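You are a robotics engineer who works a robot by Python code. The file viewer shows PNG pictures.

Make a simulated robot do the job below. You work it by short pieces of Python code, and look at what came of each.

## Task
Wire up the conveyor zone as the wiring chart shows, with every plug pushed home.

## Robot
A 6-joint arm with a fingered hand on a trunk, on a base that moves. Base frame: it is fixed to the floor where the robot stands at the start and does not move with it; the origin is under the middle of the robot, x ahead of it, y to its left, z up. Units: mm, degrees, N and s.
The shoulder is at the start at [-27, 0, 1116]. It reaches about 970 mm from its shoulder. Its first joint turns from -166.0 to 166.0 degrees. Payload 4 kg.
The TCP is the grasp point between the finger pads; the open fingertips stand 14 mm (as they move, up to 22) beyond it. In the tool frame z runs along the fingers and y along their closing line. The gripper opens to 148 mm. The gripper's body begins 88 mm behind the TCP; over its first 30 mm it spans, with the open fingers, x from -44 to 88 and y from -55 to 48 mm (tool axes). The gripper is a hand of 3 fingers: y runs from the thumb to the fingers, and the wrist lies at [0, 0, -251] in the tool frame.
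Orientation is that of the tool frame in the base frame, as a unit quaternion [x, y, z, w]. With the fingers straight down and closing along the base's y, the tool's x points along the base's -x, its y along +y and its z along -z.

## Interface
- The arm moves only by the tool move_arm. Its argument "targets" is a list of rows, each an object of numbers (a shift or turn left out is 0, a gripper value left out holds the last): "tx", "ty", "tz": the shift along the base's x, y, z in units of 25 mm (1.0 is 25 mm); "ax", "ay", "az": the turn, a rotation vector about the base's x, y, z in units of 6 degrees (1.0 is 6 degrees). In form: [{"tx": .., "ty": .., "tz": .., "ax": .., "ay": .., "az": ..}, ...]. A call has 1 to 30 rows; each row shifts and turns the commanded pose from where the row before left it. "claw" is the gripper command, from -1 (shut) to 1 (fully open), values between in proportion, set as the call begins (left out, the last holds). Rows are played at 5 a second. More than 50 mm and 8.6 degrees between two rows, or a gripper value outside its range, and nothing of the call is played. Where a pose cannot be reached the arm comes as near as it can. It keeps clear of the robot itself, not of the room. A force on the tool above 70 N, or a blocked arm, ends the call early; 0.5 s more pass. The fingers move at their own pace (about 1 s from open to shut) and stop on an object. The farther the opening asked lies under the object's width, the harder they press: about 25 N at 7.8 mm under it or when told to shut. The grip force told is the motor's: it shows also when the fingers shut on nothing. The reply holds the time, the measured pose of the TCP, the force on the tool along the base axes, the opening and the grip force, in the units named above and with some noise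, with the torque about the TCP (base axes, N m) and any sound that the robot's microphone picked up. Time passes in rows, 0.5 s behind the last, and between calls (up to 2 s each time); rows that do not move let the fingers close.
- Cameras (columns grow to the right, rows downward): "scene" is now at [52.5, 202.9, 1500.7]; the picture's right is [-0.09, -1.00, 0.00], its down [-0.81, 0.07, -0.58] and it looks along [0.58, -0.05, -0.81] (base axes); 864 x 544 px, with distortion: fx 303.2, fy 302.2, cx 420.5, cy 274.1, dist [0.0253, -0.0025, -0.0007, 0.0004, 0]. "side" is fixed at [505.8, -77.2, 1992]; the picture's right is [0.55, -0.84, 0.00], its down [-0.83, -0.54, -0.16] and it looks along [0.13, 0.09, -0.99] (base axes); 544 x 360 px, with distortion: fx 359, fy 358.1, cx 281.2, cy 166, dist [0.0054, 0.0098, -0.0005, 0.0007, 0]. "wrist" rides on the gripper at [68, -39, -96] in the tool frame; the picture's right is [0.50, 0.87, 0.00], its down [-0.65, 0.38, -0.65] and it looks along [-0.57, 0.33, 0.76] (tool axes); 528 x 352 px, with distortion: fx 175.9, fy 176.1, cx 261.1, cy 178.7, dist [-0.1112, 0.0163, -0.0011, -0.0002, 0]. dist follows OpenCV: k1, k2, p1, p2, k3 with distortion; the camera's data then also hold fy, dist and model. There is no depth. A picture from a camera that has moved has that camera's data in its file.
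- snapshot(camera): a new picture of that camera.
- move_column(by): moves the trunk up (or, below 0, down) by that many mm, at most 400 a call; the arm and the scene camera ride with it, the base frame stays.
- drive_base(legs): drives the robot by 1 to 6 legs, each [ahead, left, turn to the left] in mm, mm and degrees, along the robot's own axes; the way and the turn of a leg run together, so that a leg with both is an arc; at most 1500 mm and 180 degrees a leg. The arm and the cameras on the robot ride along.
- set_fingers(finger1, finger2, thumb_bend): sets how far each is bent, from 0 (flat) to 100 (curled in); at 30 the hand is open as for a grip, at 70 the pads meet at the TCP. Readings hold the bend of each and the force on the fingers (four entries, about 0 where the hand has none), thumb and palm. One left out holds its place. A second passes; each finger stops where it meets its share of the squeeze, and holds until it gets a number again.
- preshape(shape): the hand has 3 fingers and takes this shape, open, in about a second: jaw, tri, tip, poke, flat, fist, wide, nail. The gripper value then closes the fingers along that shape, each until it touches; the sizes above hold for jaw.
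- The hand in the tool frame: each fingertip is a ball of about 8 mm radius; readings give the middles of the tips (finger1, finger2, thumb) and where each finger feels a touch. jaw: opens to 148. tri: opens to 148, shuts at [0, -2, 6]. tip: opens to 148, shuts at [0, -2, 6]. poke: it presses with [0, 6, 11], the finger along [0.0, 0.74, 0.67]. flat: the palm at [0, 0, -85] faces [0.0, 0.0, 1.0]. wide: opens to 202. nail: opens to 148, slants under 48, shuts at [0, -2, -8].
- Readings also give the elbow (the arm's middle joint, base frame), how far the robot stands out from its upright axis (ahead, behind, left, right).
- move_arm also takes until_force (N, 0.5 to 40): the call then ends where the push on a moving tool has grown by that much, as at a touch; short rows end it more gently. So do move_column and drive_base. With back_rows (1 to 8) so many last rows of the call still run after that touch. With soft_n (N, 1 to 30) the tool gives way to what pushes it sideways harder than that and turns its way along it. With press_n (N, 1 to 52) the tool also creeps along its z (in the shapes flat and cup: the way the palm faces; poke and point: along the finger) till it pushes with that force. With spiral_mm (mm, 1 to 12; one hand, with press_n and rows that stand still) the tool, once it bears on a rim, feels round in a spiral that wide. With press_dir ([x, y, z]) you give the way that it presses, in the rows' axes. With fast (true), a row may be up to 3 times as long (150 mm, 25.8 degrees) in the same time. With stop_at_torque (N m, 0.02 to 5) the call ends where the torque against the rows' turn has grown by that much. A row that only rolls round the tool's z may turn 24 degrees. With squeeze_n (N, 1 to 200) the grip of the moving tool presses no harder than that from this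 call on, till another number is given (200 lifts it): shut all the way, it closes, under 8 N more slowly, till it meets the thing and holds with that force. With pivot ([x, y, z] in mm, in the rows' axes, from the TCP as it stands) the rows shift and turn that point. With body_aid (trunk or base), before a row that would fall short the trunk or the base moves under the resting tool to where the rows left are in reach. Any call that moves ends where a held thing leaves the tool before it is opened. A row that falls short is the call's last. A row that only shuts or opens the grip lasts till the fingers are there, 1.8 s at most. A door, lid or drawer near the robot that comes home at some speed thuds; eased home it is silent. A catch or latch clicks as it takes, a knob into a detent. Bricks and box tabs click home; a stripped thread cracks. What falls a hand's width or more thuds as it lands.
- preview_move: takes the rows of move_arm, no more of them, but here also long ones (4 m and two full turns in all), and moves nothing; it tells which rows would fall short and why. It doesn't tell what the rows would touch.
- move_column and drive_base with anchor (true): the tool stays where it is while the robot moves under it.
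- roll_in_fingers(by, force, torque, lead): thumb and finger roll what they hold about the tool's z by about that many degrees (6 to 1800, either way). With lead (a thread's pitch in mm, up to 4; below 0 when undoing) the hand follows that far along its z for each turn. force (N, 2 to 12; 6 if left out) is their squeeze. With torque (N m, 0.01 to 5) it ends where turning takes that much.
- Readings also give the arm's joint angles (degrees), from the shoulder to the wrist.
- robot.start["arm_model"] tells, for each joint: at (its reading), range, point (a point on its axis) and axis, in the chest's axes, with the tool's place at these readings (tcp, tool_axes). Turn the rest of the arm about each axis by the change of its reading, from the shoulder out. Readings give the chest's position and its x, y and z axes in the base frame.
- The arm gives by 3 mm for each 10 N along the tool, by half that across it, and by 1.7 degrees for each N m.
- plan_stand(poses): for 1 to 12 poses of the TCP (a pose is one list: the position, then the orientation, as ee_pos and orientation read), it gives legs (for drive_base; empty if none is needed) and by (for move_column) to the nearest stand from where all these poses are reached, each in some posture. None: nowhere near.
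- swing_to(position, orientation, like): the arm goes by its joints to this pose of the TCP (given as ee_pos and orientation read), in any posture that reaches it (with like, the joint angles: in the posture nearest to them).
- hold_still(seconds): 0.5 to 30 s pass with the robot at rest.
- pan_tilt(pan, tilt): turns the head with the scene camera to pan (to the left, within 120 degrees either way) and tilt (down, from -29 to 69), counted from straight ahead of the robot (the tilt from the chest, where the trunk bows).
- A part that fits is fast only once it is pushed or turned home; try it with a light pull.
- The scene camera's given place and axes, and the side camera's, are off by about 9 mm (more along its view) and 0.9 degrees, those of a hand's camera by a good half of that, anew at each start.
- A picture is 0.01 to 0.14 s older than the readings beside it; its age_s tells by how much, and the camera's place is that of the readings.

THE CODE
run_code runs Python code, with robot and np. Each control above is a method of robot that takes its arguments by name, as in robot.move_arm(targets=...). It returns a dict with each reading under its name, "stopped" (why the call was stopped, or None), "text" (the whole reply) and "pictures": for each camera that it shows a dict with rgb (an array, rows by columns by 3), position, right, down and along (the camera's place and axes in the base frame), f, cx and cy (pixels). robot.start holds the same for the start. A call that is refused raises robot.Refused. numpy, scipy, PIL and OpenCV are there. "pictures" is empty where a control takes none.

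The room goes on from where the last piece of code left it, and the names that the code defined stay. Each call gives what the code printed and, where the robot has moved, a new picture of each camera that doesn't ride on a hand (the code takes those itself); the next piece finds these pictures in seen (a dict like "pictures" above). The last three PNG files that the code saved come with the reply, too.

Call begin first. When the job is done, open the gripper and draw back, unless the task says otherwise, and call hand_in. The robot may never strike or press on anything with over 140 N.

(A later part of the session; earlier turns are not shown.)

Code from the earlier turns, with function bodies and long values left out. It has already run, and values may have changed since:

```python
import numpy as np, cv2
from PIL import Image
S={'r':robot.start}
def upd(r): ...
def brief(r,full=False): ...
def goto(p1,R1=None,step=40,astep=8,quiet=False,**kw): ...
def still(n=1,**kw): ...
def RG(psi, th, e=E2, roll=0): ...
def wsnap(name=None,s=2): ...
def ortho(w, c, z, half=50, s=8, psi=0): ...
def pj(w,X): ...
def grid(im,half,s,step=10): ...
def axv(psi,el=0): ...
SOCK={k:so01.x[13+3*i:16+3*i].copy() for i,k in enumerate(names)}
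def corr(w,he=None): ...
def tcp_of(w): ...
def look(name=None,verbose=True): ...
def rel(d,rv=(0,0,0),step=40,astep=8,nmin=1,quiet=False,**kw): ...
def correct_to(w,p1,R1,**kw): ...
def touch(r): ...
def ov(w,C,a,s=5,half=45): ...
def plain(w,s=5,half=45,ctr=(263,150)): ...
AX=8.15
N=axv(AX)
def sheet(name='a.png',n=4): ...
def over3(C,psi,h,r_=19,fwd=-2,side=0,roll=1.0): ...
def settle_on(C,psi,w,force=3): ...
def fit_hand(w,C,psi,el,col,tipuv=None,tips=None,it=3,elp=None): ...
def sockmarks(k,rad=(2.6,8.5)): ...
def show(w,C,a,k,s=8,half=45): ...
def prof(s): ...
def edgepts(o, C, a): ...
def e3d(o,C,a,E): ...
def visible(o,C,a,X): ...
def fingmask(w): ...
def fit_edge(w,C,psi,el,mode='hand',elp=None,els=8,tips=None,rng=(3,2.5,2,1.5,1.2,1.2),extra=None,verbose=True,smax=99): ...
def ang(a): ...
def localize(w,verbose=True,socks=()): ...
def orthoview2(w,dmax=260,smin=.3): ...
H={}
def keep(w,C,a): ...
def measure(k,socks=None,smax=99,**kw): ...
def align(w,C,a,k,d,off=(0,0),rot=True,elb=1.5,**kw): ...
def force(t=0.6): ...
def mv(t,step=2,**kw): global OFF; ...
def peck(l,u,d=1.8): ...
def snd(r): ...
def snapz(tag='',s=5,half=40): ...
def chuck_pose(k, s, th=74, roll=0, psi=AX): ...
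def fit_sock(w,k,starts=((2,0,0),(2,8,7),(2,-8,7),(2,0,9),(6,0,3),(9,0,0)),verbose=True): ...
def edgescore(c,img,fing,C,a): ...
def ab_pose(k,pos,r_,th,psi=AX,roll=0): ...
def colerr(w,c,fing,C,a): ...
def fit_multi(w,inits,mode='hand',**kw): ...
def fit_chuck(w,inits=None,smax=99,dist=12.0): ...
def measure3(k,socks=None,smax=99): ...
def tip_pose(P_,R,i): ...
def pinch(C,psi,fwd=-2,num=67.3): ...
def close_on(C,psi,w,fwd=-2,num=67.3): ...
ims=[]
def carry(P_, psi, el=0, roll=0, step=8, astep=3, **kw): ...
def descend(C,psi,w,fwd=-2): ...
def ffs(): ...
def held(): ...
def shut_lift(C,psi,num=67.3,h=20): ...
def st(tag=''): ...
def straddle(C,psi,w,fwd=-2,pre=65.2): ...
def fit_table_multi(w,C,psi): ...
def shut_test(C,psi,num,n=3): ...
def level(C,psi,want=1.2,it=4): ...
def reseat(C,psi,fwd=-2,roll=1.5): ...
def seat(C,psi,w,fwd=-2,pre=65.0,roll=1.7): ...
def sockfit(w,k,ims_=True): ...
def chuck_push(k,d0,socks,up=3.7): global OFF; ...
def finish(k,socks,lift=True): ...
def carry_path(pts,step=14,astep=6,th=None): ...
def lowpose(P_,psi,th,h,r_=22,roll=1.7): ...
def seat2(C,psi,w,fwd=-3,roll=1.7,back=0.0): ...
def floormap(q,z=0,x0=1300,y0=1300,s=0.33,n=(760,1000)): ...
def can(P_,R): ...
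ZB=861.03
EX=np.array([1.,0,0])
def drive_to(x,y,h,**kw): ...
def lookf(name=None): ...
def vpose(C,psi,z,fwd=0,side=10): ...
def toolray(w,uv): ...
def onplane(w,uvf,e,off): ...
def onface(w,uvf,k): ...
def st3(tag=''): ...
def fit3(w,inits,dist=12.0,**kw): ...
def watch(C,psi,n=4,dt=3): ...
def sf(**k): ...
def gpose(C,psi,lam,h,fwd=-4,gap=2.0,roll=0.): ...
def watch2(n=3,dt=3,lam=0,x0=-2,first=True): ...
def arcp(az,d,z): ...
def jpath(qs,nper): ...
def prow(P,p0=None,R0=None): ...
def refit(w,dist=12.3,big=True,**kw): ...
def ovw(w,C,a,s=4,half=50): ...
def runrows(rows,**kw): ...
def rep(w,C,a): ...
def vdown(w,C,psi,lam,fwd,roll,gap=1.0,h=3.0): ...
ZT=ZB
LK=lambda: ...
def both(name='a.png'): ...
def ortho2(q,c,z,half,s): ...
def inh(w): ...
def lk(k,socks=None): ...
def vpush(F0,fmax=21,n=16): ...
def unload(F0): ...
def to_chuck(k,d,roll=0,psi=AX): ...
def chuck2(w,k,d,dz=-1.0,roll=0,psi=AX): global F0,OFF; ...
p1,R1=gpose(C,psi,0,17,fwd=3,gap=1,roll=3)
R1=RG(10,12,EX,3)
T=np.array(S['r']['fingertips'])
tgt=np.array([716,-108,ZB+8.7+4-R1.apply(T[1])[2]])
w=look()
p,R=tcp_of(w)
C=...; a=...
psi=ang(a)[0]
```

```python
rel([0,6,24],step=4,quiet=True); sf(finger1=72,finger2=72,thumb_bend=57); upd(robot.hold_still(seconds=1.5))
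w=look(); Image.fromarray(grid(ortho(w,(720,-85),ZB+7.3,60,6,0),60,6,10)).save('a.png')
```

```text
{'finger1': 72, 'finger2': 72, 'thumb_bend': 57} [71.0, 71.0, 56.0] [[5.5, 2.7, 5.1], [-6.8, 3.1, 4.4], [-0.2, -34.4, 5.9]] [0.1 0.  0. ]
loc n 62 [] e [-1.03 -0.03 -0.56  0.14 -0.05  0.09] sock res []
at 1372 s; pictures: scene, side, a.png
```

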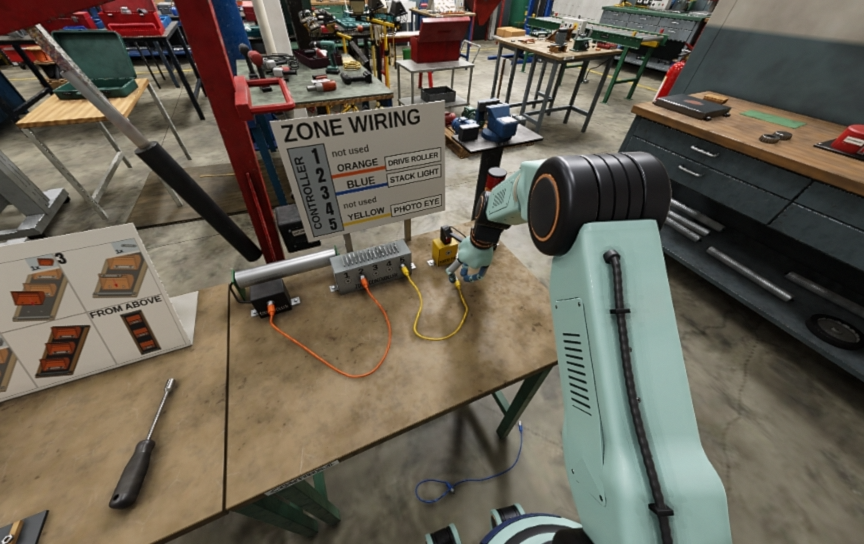

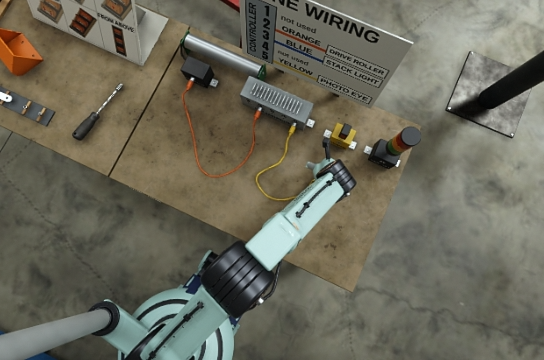

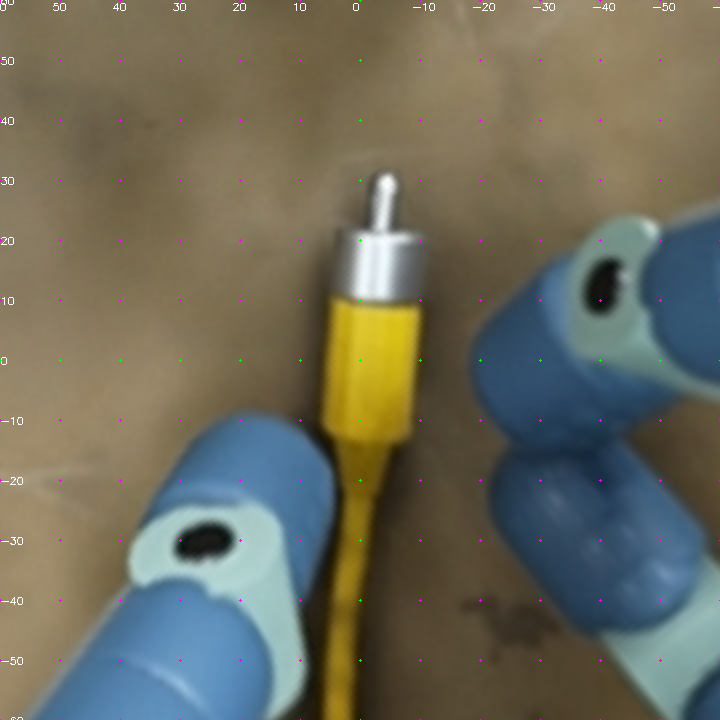

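```python
def leangrab(w,C,psi,lam=20,fwd=-2.5,roll=3.5):
    C,a=fit_table_multi(w,C,psi); psi=ang(a)[0]
    p1,R1=gpose(C,psi,lam,16,fwd=fwd,gap=1,roll=roll); correct_to(w,p1,R1,step=8,astep=5,quiet=True); still(1)
    w=LK(); C,a=fit_table_multi(w,C,psi); psi=ang(a)[0]; rep(w,C,a)
    w,C,a=vdown(w,C,psi,lam,fwd,roll); print(touch(S['r']))
    return w,C,a
def closeit():
    sf(thumb_bend=69); still(3); st3('closed'); print(touch(S['r']))
    w=LK(); p,R=tcp_of(w); T=p+R.apply(w['tips']); mid=((T[0]+T[1])/2+T[2])/2; ps=ang(R.apply(EX))[0]
    C,a=fit_multi(w,[(np.r_[mid[:2],ZT+7.3]+axv(ps)*u+axv(ps+90)*v,ps+dp,0) for u in (-3,1,5) for v in (-1.5,1.5) for dp in (-5,0,5)],'table'); keep(w,C,a); rep(w,C,a)
    print('in tool',H['C'].round(1),H['a'].round(3)); ims.append(ovw(w,C,a)); return w,C,a
ims.clear(); w,C,a=leangrab(w,np.array([718.5,-87,ZB+7.3]),-5)
if ffs()[2]<.5: w,C,a=closeit()
sheet('a.png',2)
```

```text
scores [1.89, 1.89, 1.89, 1.89, 1.88, 1.56]
C [719.31 -86.83 868.28] psi -4.6 el -0.0 tips axial [ -7.6 -10.9] dist [36.7, 37.5] up [30.9 32.9] n 180 rms 0.39 sd [0.1 0.1 0.1 0.3 0.2]
   scores [1.89, 1.88, 1.88, 1.65, 1.65, 1.6]
C [719.25 -86.96 868.28] psi -5.7 el -0.0 tips axial [-8.3 -2.2] dist [24.0, 30.0] up [17.9 20.9] n 175 rms 0.32 sd [0.1 0.1 0.1 0.3 0.2]
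   axial [ 3.5 -8.3 -2.2] left [-15.5 -15.9  21.6] z [28.7 25.2 28.1]
ff [0.1 0.  0. ]
[714.0, -100.9, 878.2] [-0.28  0.21 -0.25] [0. 0. 0.]
[714.0, -100.9, 878.2] [-0.55 -0.2   0.03] [0.1 0.  0. ]
[713.3, -99.7, 877.7] [-0.05  0.08  0.25] [0. 0. 0.]
[711.7, -99.4, 876.3] [-0.46 -0.3   0.1 ] [0. 0. 0.]
[713.1, -99.2, 874.8] [-0.24  0.27  0.17] [0.  0.1 0. ]
[713.0, -99.2, 874.8] [-0.44 -0.01  0.03] [0.1 0.1 0. ]
[711.7, -101.3, 874.8] [-0.68 -0.22  1.67] [0.  0.1 0.1]
down 1383.3 F [-0.3, -0.9, 1.6] ff [0. 0. 0.] bend [71.0, 71.0, 56.0] tips [[7.3, 2.3, 5.1], [-6.0, 3.1, 4.5], [-0.2, -34.4, 5.9]] z [11.3  7.3 10.4] None
   scores [2.0, 2.0, 2.0, 2.0, 2.0, 1.68]
C [719.15 -86.99 868.3 ] psi -5.6 el -0.1 tips axial [-8.8 -2.8] dist [16.2, 21.4] up [-0.5  2.7] n 173 rms 0.35 sd [0.1 0.1 0.1 0.3 0.2]
   axial [ 3.9 -8.8 -2.8] left [-15.7 -16.2  21.2] z [10.8  6.8 10. ]
[]
{'thumb_bend': 69} [69.0, 69.0, 69.0] [[6.1, 8.4, 6.4], [-5.5, 9.5, 6.4], [1.0, -13.0, 7.9]] [14.  15.1 25.4]
closed 1385.5 F [0.5, 1.7, 6.2] ff [15.1 16.1 27.6] bend [69.0, 70.0, 69.0] tips [[6.1, 8.4, 6.4], [-6.3, 8.8, 5.1], [1.0, -13.0, 7.9]] z [11.7  8.7  9.9] None
['touch: [[4.8, 4.1, 11.4], [-5.0, 4.9, 6.2], [0.4, -10.0, 9.4]]']
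   scores [1.59, 1.59, 1.58, 1.58, 1.58, 1.58]
C [719.58 -95.81 868.29] psi -2.7 el -0.0 tips axial [-10.1  -1.1] dist [12.0, 9.6] up [0.6 1.9] n 133 rms 0.37 sd [0.1 0.1 0.1 0.3 0.2]
   axial [  2.  -10.1  -1.1] left [-12.4 -11.9   9.4] z [10.9  7.9  9.2]
in tool [ 2.1 -3.6  9.7] [ 0.94 -0.05  0.35]
at 1386 s; pictures: scene, side, a.png
```

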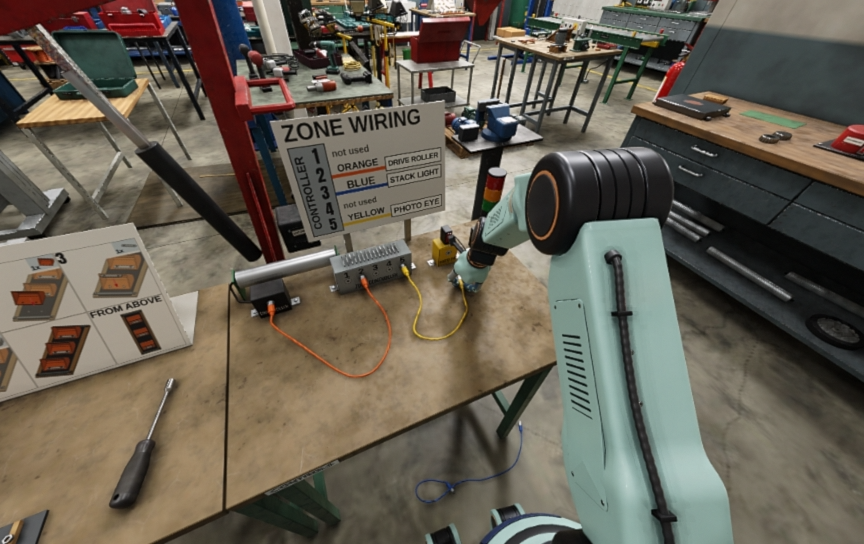

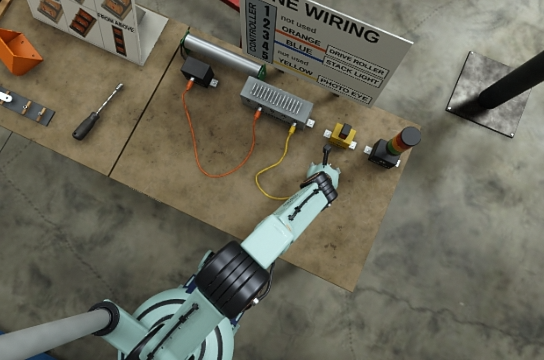

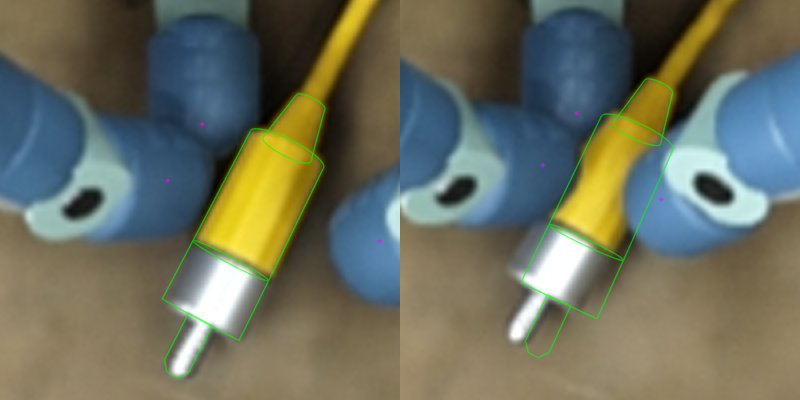

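```python
def pinpix(w,C,a):
    # brightest neutral blob near the predicted pin; returns its far end along the pin
    c=corr(w); u0=pj(c,C+a*28)[0]; d=pj(c,C+a*32)[0]-pj(c,C+a*22)[0]; d/=np.linalg.norm(d)
    g=w['rgb'].astype(float).min(2); ys,xs=np.mgrid[:352,:528]; Q=np.dstack([xs-u0[0],ys-u0[1]]); al=Q@d; la=Q@np.array([-d[1],d[0]])
    m=(np.abs(la)<9)&(al>-3)&(al<9); th=(g[m].max()+np.median(g[m]))/2; wt=np.clip(g-th,0,None)*m
    return np.array([(wt*xs).sum(),(wt*ys).sum()])/wt.sum()
def fitpin(w,C,a,mode='table',**kw):
    up=pinpix(w,C,a); c=corr(w)
    def ex(C_,a_):
        A=pj(c,C_+a_*22)[0];B=pj(c,C_+a_*32)[0];d=(B-A)/np.linalg.norm(B-A); return [((up-A)@np.array([-d[1],d[0]]))/.35]
    ps,el=ang(a); return fit_multi(w,[(C+axv(ps)*u+axv(ps+90)*v,ps+dp,el) for u in (-2,0,2) for v in (-1.5,0,1.5) for dp in (-7,-3,0,4)],mode,extra=ex,**kw)
wb=w; ims.clear(); C,a=fitpin(w,C,a); keep(w,C,a); rep(w,C,a); print('in tool',H['C'].round(1),H['a'].round(3))
Image.fromarray(np.hstack([ovw(w,C,a,8,35),plain(w,8,35,(265,152))])).save('a.png')
```

```text
scores [1.57, 1.57, 1.57, 1.56, 1.56, 1.56]
C [719.24 -97.31 868.28] psi -8.1 el -0.1 tips axial [-8.8 -1.9] dist [11.3, 10.9] up [0.6 1.9] n 115 rms 0.52 sd [0.1 0.1 0.1 0.3 0.2]
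   axial [ 3.3 -8.8 -1.9] left [-10.6 -11.3  10.8] z [10.9  7.9  9.2]
in tool [ 1.9 -2.1  9.5] [0.94 0.04 0.34]
at 1386 s; pictures: a.png
```

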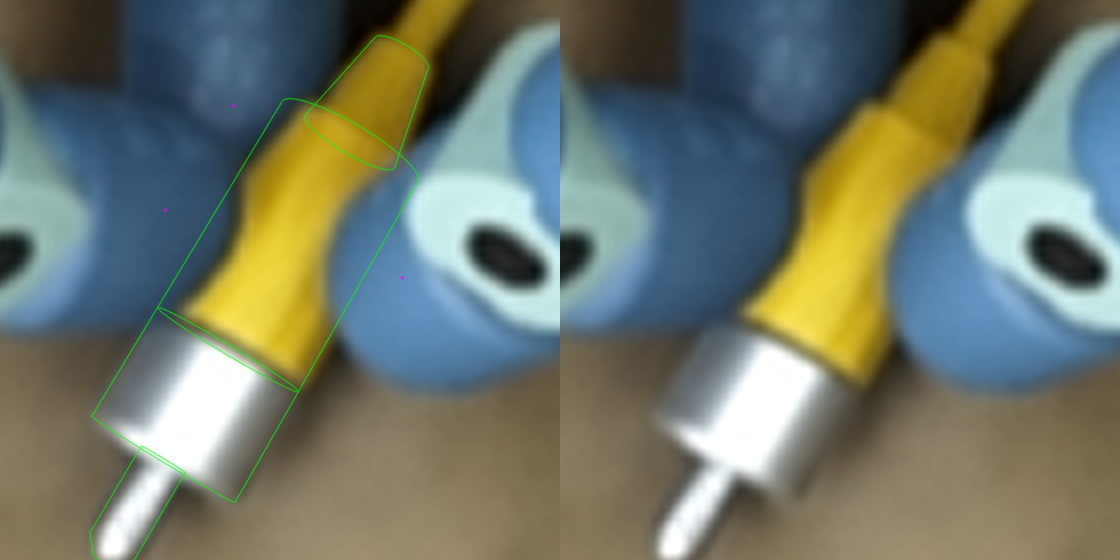

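```python
rel([0,0,20],step=6,quiet=True); w=look(); C,a=inh(w); ims.clear(); ims.append(ovw(w,C,a,7,50)); print(ffs())
align(w,C,a,'eye',20,elb=2,step=8,astep=4); still(1)
w,C,a,e=lk('eye'); align(w,C,a,'eye',9,elb=2,step=5,until_force=3); still(1)
w,C,a,e=lk('eye'); ims.append(show(w,C,a,'eye',7,50)[:,:700]); sheet('a.png',2)
Image.fromarray(w['rgb'][::-1,::-1]).resize((1056,704),Image.BICUBIC).save('w.png')
```

```text
loc n 96 [] e [-0.99 -0.65 -0.3   0.06  0.02 -0.05] sock res []
[14.8 15.1 24.7]
loc n 71 ['eye'] e [-0.08  0.65 -0.12  0.05 -0.12  0.01] sock res [-0.13  0.41]
   pin tip (in,left,up) [-19.3   0.2   0.3] psi 7.9 el 2.3 [14.9 15.1 24.7]
loc n 59 [] e [-0.81 -0.91 -1.29 -0.01 -0.05 -0.02] sock res []
   pin tip (in,left,up) [-8.4 -0.1 -0.5] psi 8.0 el 1.7 [14.9 15.  24.7]
at 1392 s; pictures: scene, side, a.png, w.png
```

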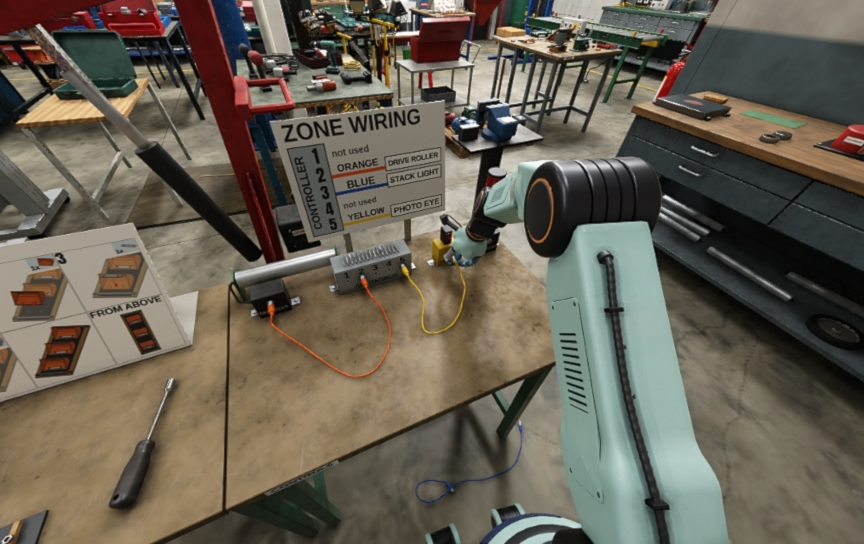

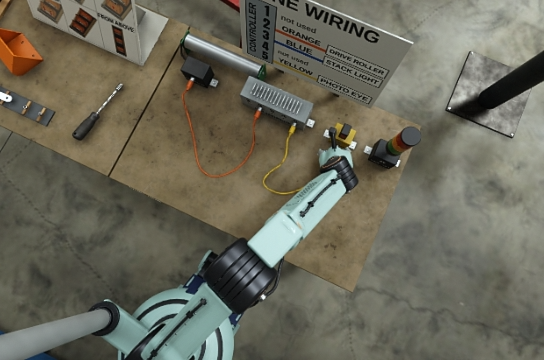

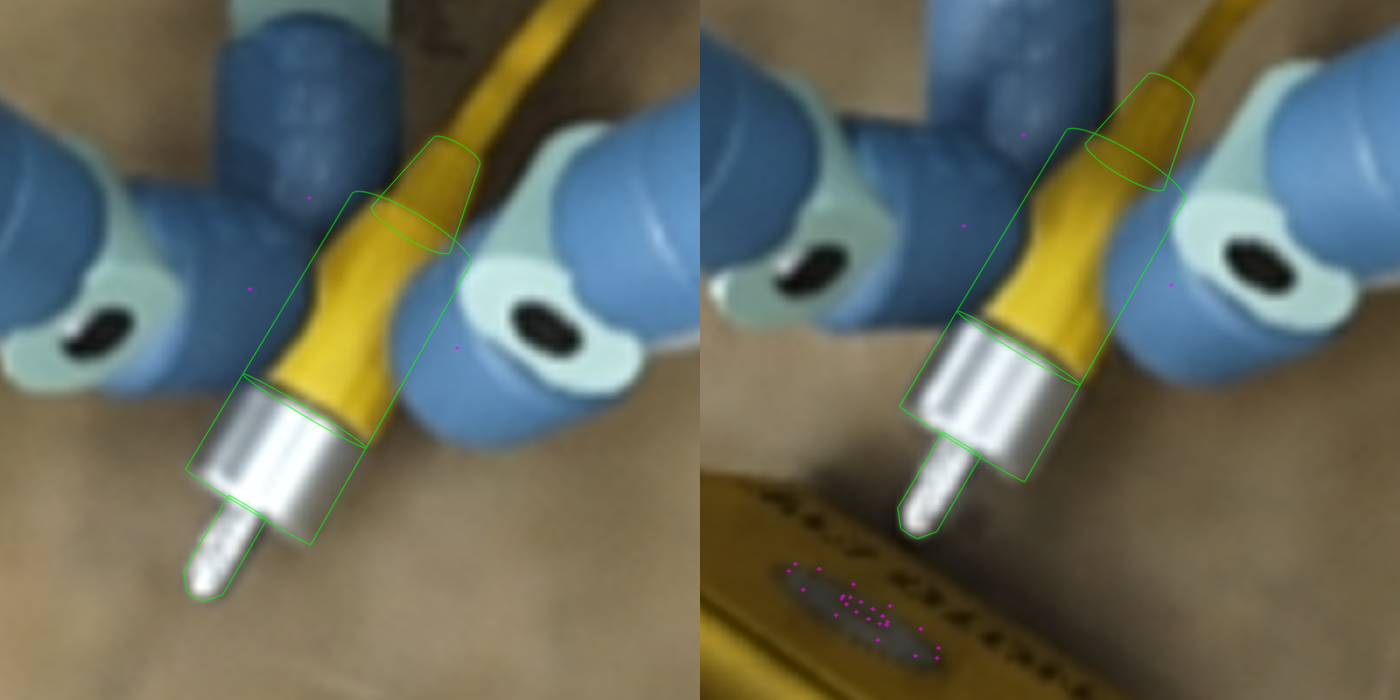

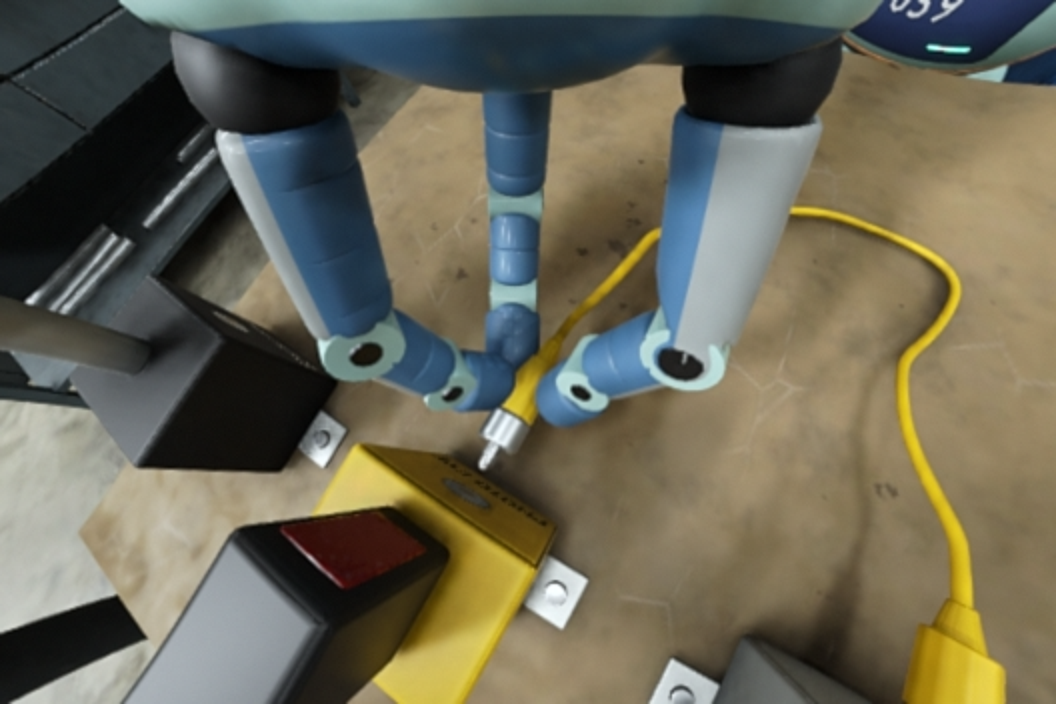

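```python
OFF=np.zeros(3); F0=force(.8); print(F0.round(2))
mv([6.5,0,.4])
for i in range(9):
    mv(OFF+[1.2,0,0]); F=force(.5)-F0; print(OFF.round(1),F.round(1),S['r']['torque'],ffs(),S['r'].get('heard'))
    if F[0]<-5.5: break
w,C,a,e=lk('eye',()); Image.fromarray(show(w,C,a,'eye',7,50)).save('a.png')
```

```text
[-0.07 -0.1  -0.4 ]
[7.7 0.  0.4] [-0.3  0.   0.2] [-0.01, 0.02, -0.01] [14.9 15.1 24.7] None
[8.9 0.  0.4] [ 0.2  0.  -0. ] [-0.02, 0.01, -0.01] [14.9 15.1 24.7] None
[10.1  0.   0.4] [-0.4  0.3 -0.5] [0.05, 0.0, -0.01] [15.1 15.2 24.6] None
[11.3  0.   0.4] [-1.1 -0.3 -0.1] [0.0, 0.01, -0.03] [15.4 15.4 24.6] None
[12.5  0.   0.4] [-2.5 -1.  -0.9] [-0.01, 0.1, -0.02] [16.2 15.4 24.1] None
[13.7  0.   0.4] [-4.4 -0.7 -1.5] [-0.06, 0.09, 0.02] [16.2 16.  24.3] None
[14.9  0.   0.4] [-5.4 -0.9 -1.4] [-0.03, 0.12, -0.02] [16.3 16.2 24.5] None
[16.1  0.   0.4] [-6.4 -0.3 -1. ] [-0.01, 0.09, -0.03] [16.1 15.9 24.7] None
loc n 43 [] e [-0.02 -0.77 -0.04 -0.1  -0.07 -0.  ] sock res []
   pin tip (in,left,up) [ 4.8 -0.2 -0.5] psi 7.9 el 1.6 [16.1 15.8 24.7]
at 1402 s; pictures: scene, side, a.png
```

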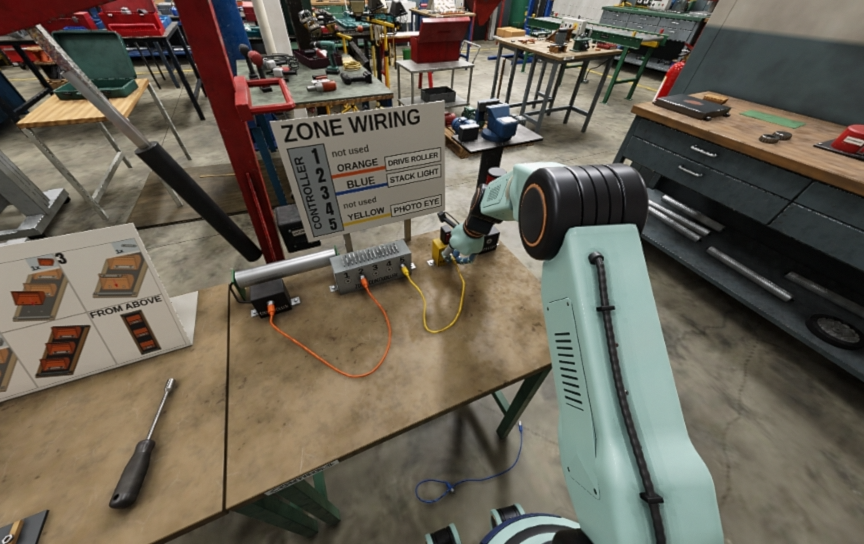

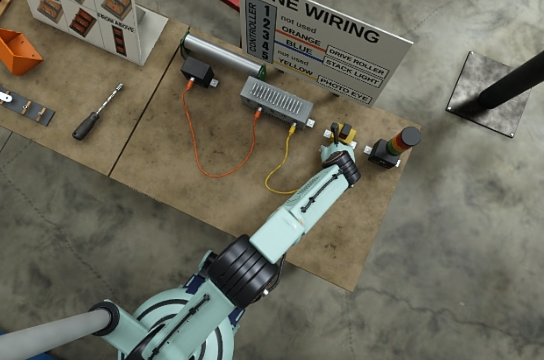

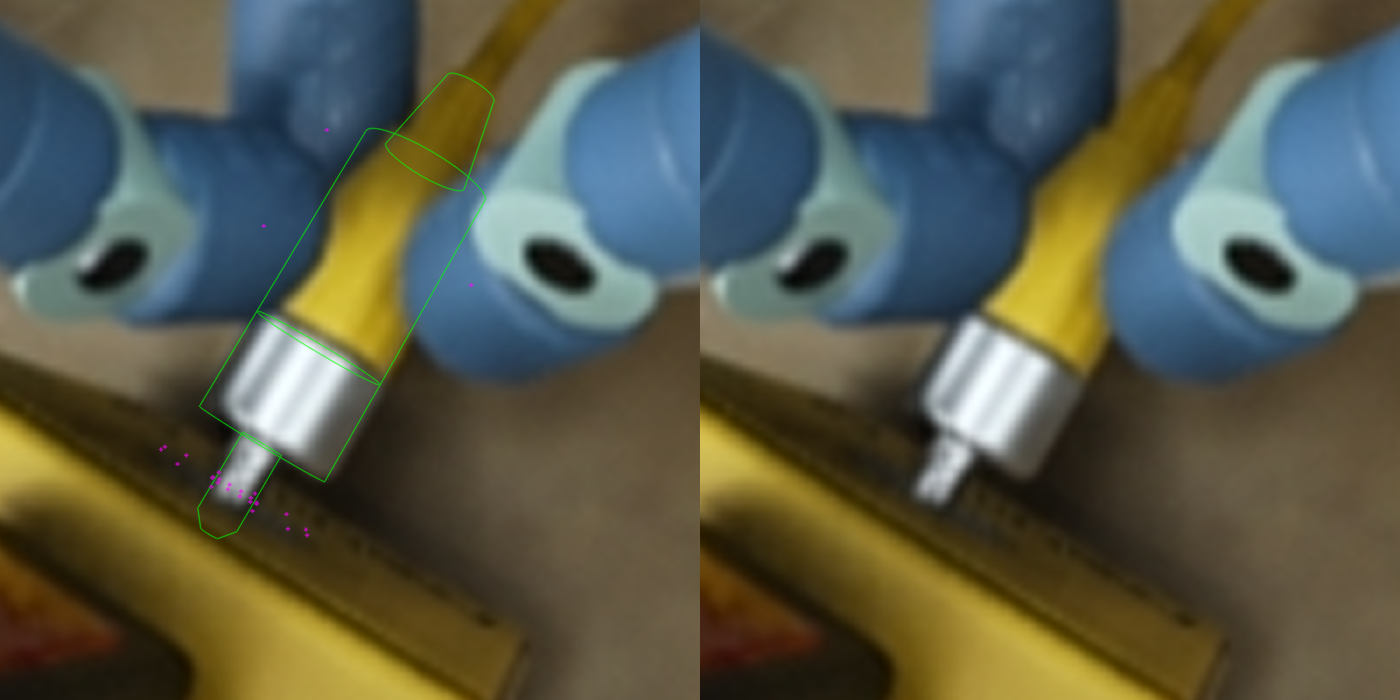

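```python
snap=vpush(F0,fmax=18); print(snap)
def vrelease(F0):
    unload(F0); mv(OFF+[0,-.7,0]); print(force(.5)-F0)
    sf(finger1=69,finger2=62,thumb_bend=58); print(S['r']['contact_force'],S['r'].get('heard'))
    mv(OFF+[0,-4,0],step=4); print((force(.5)-F0).round(1),ffs())
    mv(OFF+[-4,-1,6],step=3); mv(OFF+[-18,0,14],step=6); print((force(.5)-F0).round(1),ffs())
if snap:
    vrelease(F0)
    w=localize(wsnap(),True,()); ims.clear(); C,a,d,sc_=sockfit(w,'eye'); sheet('a.png',1)
```

```text
[17.6 -0.1  0.2] [-8.8 -0.3 -1. ] [16.4 15.9 24.8] None ['touch: [[4.8, 5.0, 12.3], [-6.3, 4.6, 6.6], [-1.8, -8.4, 9.7]]']
[19.1 -0.1  0. ] [-10.8   0.7  -0.9] [15.8 15.9 25.5] None ['touch: [[4.9, 4.8, 12.0], [-5.6, 5.4, 7.6], [-1.1, -8.2, 8.9]]']
[20.6 -0.  -0.2] [-13.3   0.6  -0.8] [16.2 16.1 25.9] None ['touch: [[4.3, 4.8, 12.2], [-5.8, 4.8, 6.2], [-0.9, -9.1, 8.7]]']
[22.1  0.1 -0.3] [-16.2   1.   -0.4] [16.1 16.2 26.6] None ['touch: [[4.1, 4.9, 11.9], [-7.0, 5.2, 7.1], [-0.5, -8.7, 8.5]]']
[23.6  0.3 -0.4] [-17.   -0.1   0.2] [16.3 16.5 25.9] None ['touch: [[4.2, 4.9, 12.2], [-7.4, 5.4, 6.9], [-1.1, -9.3, 8.7]]']
[25.1  0.3 -0.4] [-16.2   0.8   1. ] [16.5 16.6 26.7] None ['touch: [[3.8, 4.2, 11.1], [-6.9, 4.3, 7.9], [-0.8, -9.1, 9.3]]']
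[26.6  0.4 -0.2] [-17.2   0.8   0.2] [16.6 17.2 26.8] snap ['touch: [[3.0, 5.3, 12.1], [-7.2, 5.6, 6.7], [-1.1, -9.6, 9.5]]']
True
[23.6  0.7 -0.2] [-9.7  0.3  0.5] None
[20.6  0.8 -0. ] [-3.7  0.9 -0.2] None
[19.4  1.  -0.1] [-1.3  0.1 -0.8] None
[0.25 1.25 0.43]
{'finger1': 69, 'finger2': 62, 'thumb_bend': 58} [69.0, 63.0, 56.0] [[5.9, 9.4, 5.9], [-16.9, 14.1, 4.7], [0.0, -34.4, 7.2]] [0.6 0.  0. ]
[0.3, 0.2, 0.1] None
[-0.1  0.2  0.4] [0.3 0.  0.1]
[0.2 0.1 0.3] [0.1 0.  0. ]
loc n 29 [] e [-0.64 -0.35 -0.15  0.04  0.    0.03] sock res []
eye pin depth 9.4 psi 7.5 el -0.4 score 2.14
at 1419 s; pictures: scene, side, a.png
```

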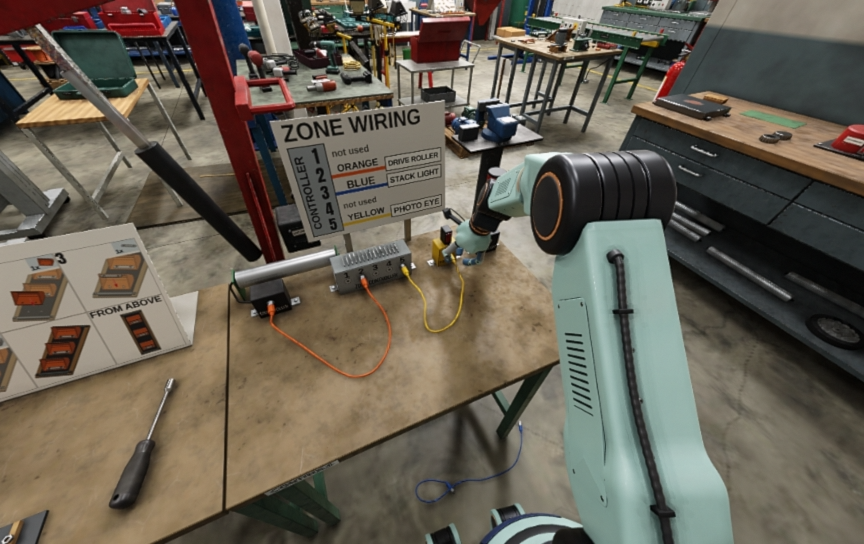

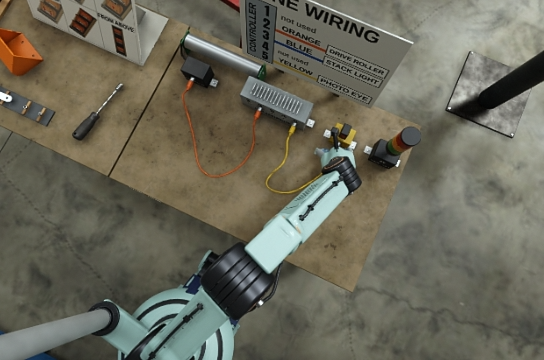

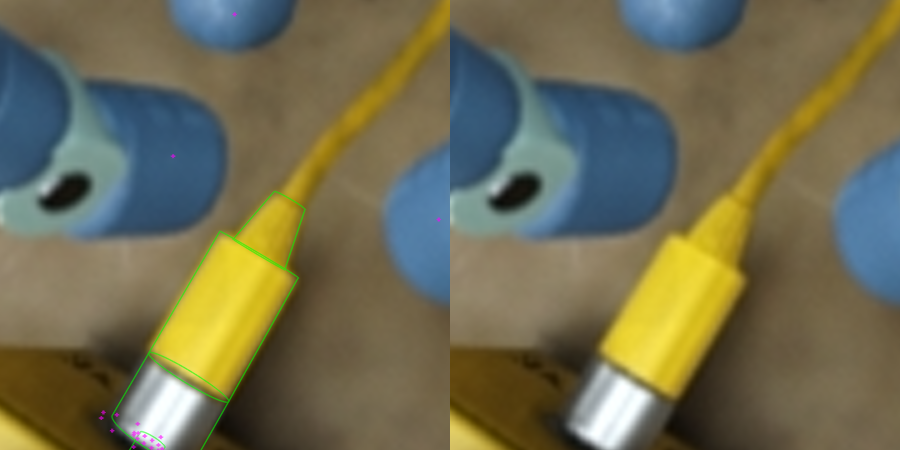

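```python
rel(-N*8+[0,0,18],step=10,quiet=True)
to_chuck('eye',9.2); st3()
w=localize(wsnap(),True,()); ims.clear(); C,a,d,sc_=sockfit(w,'eye'); rep(w,C,a); sheet('a.png',1)
if ffs().max()<.5 and not S['r']['stopped']: print(chuck2(w,'eye',9.2))
```

```text
[0.  0.1 0. ] None
[0.1 0.1 0. ] None
 1423.7 F [1.0, 0.6, -0.6] ff [0.1 0.1 0. ] bend [59.0, 59.0, 59.0] tips [[23.7, 14.6, 5.8], [-24.0, 14.0, 6.5], [-0.2, -28.0, 5.2]] z [77.1 40.5 40.7] None
loc n 16 [] e [ 0.12 -1.73 -0.67 -0.09 -0.03  0.14] sock res []
eye pin depth 9.9 psi 9.5 el 6.3 score 2.22
   axial [14.3 -9.7 -9.9] left [ -0.7 -23.7  24.6] z [77.  40.3 40.5]
F0 [-0.1  0.2  0. ] [0.1 0.1 0.1]
closed [1.3 0.6 1.2] [10.2 10.2 11.1] [[9.7, 5.8, 5.7], [-10.6, 7.4, 6.2], [-0.2, -13.5, 6.3]] ['touch: [[5.3, 3.9, 7.7], [-6.1, 2.7, 4.7], [-0.5, -8.0, 4.7]]']
[2.  0.2 0.4] [-3.1  0.5  0.6] [11.  10.8 12.4] None
[4.  0.3 0.5] [-6.2  0.4  0.8] [11.2 11.2 13. ] None
[6.  0.5 0.8] [-9.1  0.   1. ] [12.1 12.  13. ] None
[7.3 0.5 1.1] [-11.4  -0.1   1.6] [12.  12.4 13.6] None
[8.6 0.4 1.5] [-13.3  -0.7   1.6] [12.9 13.3 13.7] None
[9.9 0.2 2. ] [-15.   -0.3   0.8] [12.4 13.7 14.9] None
[11.2  0.1  2.2] [-16.8  -0.4   2.3] [15.6 13.3 12.7] None
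[12.5 -0.   2.9] [-17.7   0.5   1.8] [16.1 13.2 13.7] None
[13.8  0.1  3.5] [-18.1  -0.5   1.7] [17.1 13.4 13.4] None
[15.1 -0.   4. ] [-19.7   0.    2.1] [19.1 13.6 14. ] None
False
at 1439 s; pictures: scene, side, a.png
```

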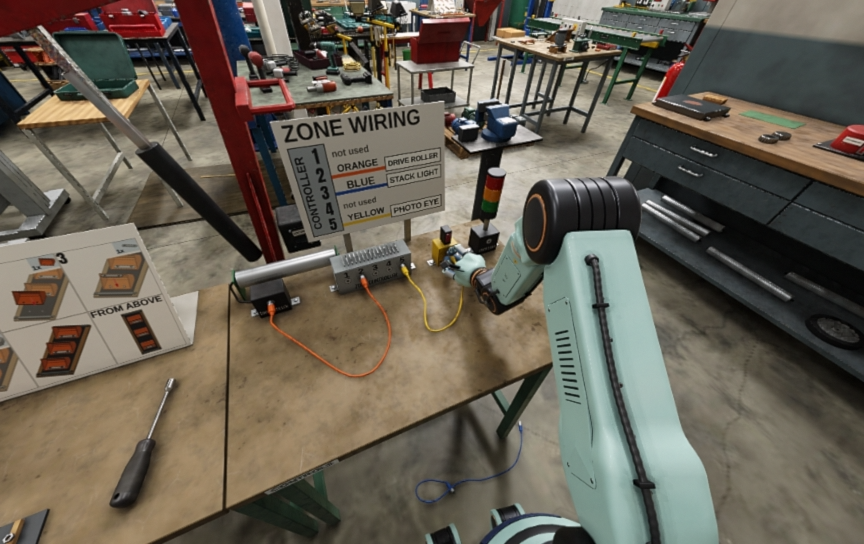

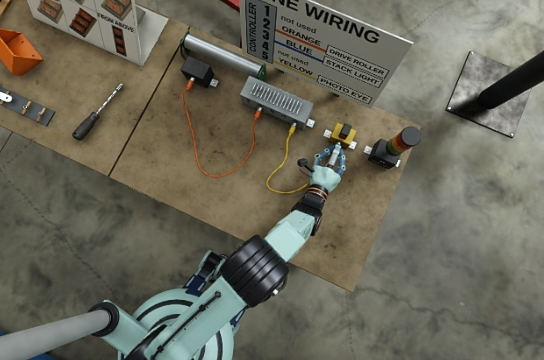

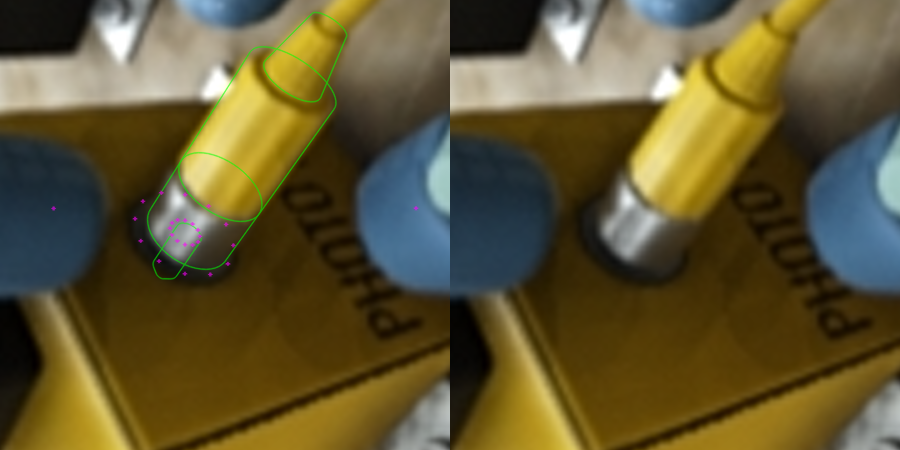

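```python
def unchuck(k,socks=()):
    unload(F0); still(3,claw=-0.55); st3('open')
    w=localize(wsnap(),True,socks); C,a,d,sc_=sockfit(w,k)
    mv(OFF+[-6,0,0],step=3); still(2,claw=-0.45)
    p1,R1=chuck_pose(k,36,55); goto(p1+[0,0,32],R1,step=8,astep=5,quiet=True); print(ffs())
ims.clear(); unchuck('eye')
goto(SOCK['eye']-N*48+[0,0,30],RG(AX,22,EX,0),step=10,astep=6,quiet=True,claw=-0.6); still(1)
w=localize(wsnap(),True,()); C,a,d,sc_=sockfit(w,'eye'); sheet('a.png',1)
```

```text
[12.1 -0.1  4.5] [-14.    1.1   0.4] None
[9.1 0.2 4.6] [-7.7 -1.2 -1.3] None
[ 7.9 -0.1  4.3] [-4.9 -0.2  0.4] None
[ 6.7 -0.1  4.4] [-4.4 -0.1  0.6] None
[ 5.5 -0.2  4.6] [-2.6  0.6  0.3] None
[ 4.3 -0.   4.6] [0.3 0.1 0.3] None
open 1447.1 F [0.0, 0.9, 0.4] ff [0. 0. 0.] bend [61.0, 61.0, 61.0] tips [[20.6, 12.3, 6.5], [-22.4, 13.6, 5.7], [0.0, -25.8, 5.6]] z [75.8 41.2 41. ] None
loc n 7 [] e [ 0.18 -0.38 -0.01 -0.02 -0.05  0.1 ] sock res []
eye pin depth 8.7 psi 9.3 el -0.2 score 2.29
[0. 0. 0.]
loc n 28 [] e [-1.13  0.45 -0.52  0.01 -0.01  0.06] sock res []
eye pin depth 9.9 psi 8.7 el -4.1 score 2.05
at 1453 s; pictures: scene, side, a.png
```

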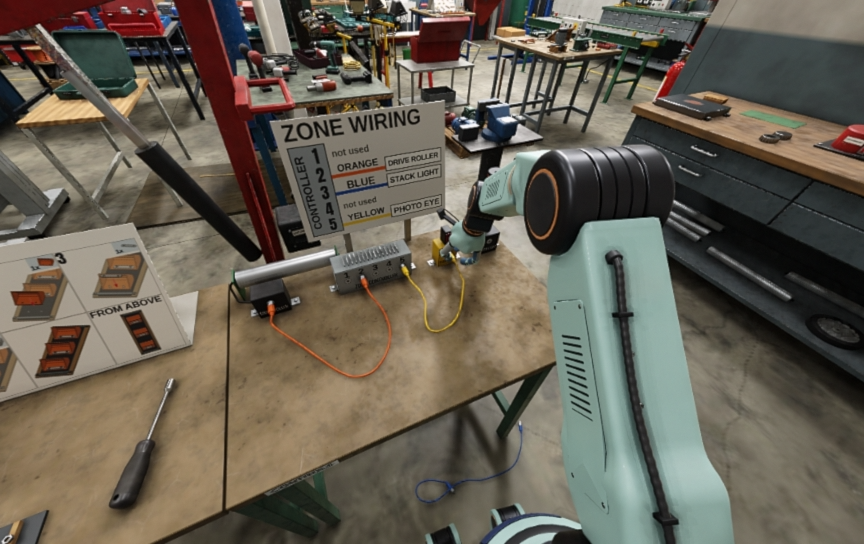

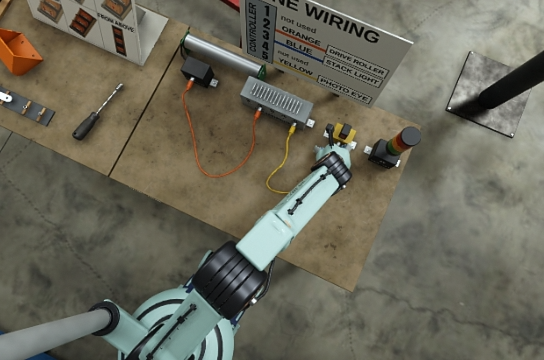

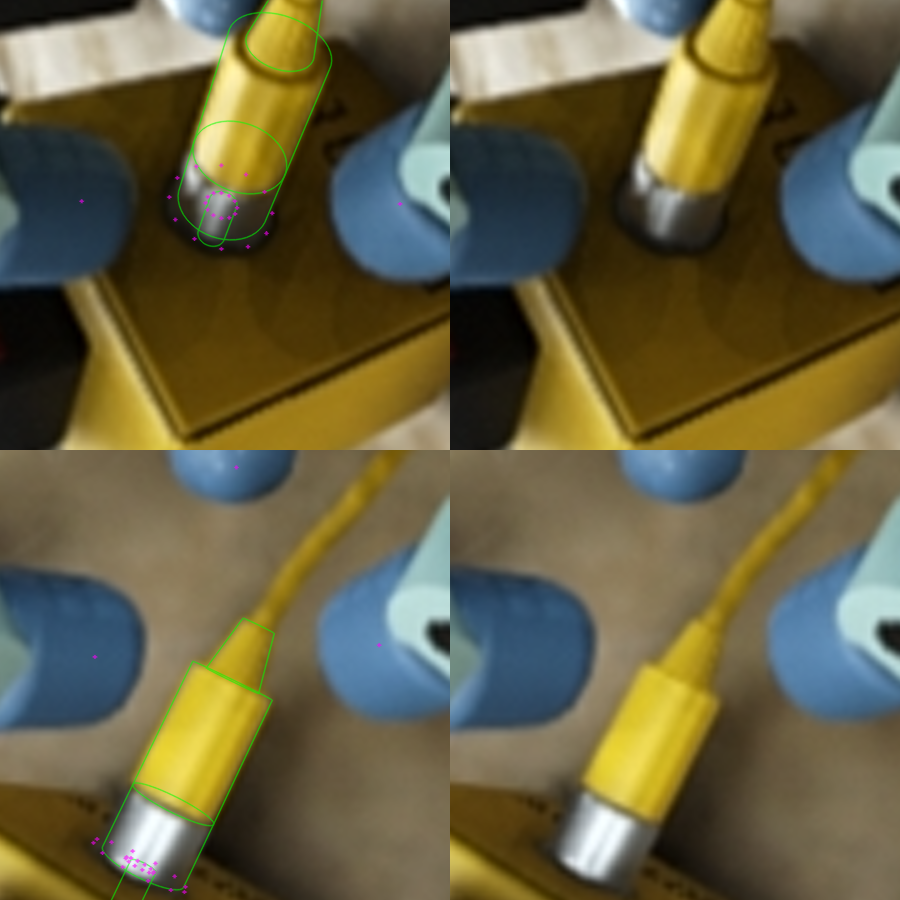

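```python
rel(-N*40+[0,0,70],step=15,quiet=True,squeeze_n=200)
goto([590,-80,1040],RG(0,0,EX,0),step=25); sf(finger1=69.5,finger2=69.5,thumb_bend=57); print(S['r']['joint angles'],S['r']['stands out'])
drive_to(40,-20,0); drive_to(60,-690,0); drive_to(243,-650,0); drive_to(243,-650,25)
upd(robot.pan_tilt(pan=15,tilt=62)); brief(S['r'],True)
q=robot.snapshot(camera='scene')['pictures']['scene']; Image.fromarray(floormap(q,0,1100,400,.7,(770,980))).save('a.png')
```

```text
t 1456.5 pos [587.5, -80.3, 1041.8] q [1.0, -0.002, 0.0, -0.004] F [0.0, 0.0, -0.7] T [0.01, 0.0, -0.01] w 29.8 gf 0.1 stop None
{'finger1': 69.5, 'finger2': 69.5, 'thumb_bend': 57} [69.0, 69.0, 56.0] [[8.4, 4.7, 5.8], [-9.4, 5.3, 6.0], [-0.7, -33.6, 6.1]] [0.  0.  0.1]
[8.9, 16.2, 0.0, 97.6, 2.1, 58.3, 80.4] [564.0, 284.0, 352.0, 260.0]
base [44.1, -20.4, -0.1] None None
base [56.0, -684.1, -0.4] None None
base [247.0, -651.1, -0.6] None None
base [245.0, -648.5, 24.8] None None
t 1470.3 pos [697.4, -516.1, 1041.2] q [0.977, 0.214, -0.001, -0.005] F [-0.7, -0.5, 0.4] T [-0.01, 0.01, -0.02] w 24.5 gf 0.1 stop None
   bend [69.0, 69.0, 56.0] ff [0.1, 0.0, 0.0, 0.0, 0.0, 0.0] tips [[8.4, 4.7, 5.8], [-9.4, 5.3, 6.0], [-0.7, -33.6, 6.1]] J [8.9, 16.2, 0.0, 97.6, 2.1, 58.3, 80.4]
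at 1470 s; pictures: scene, side, a.png
```

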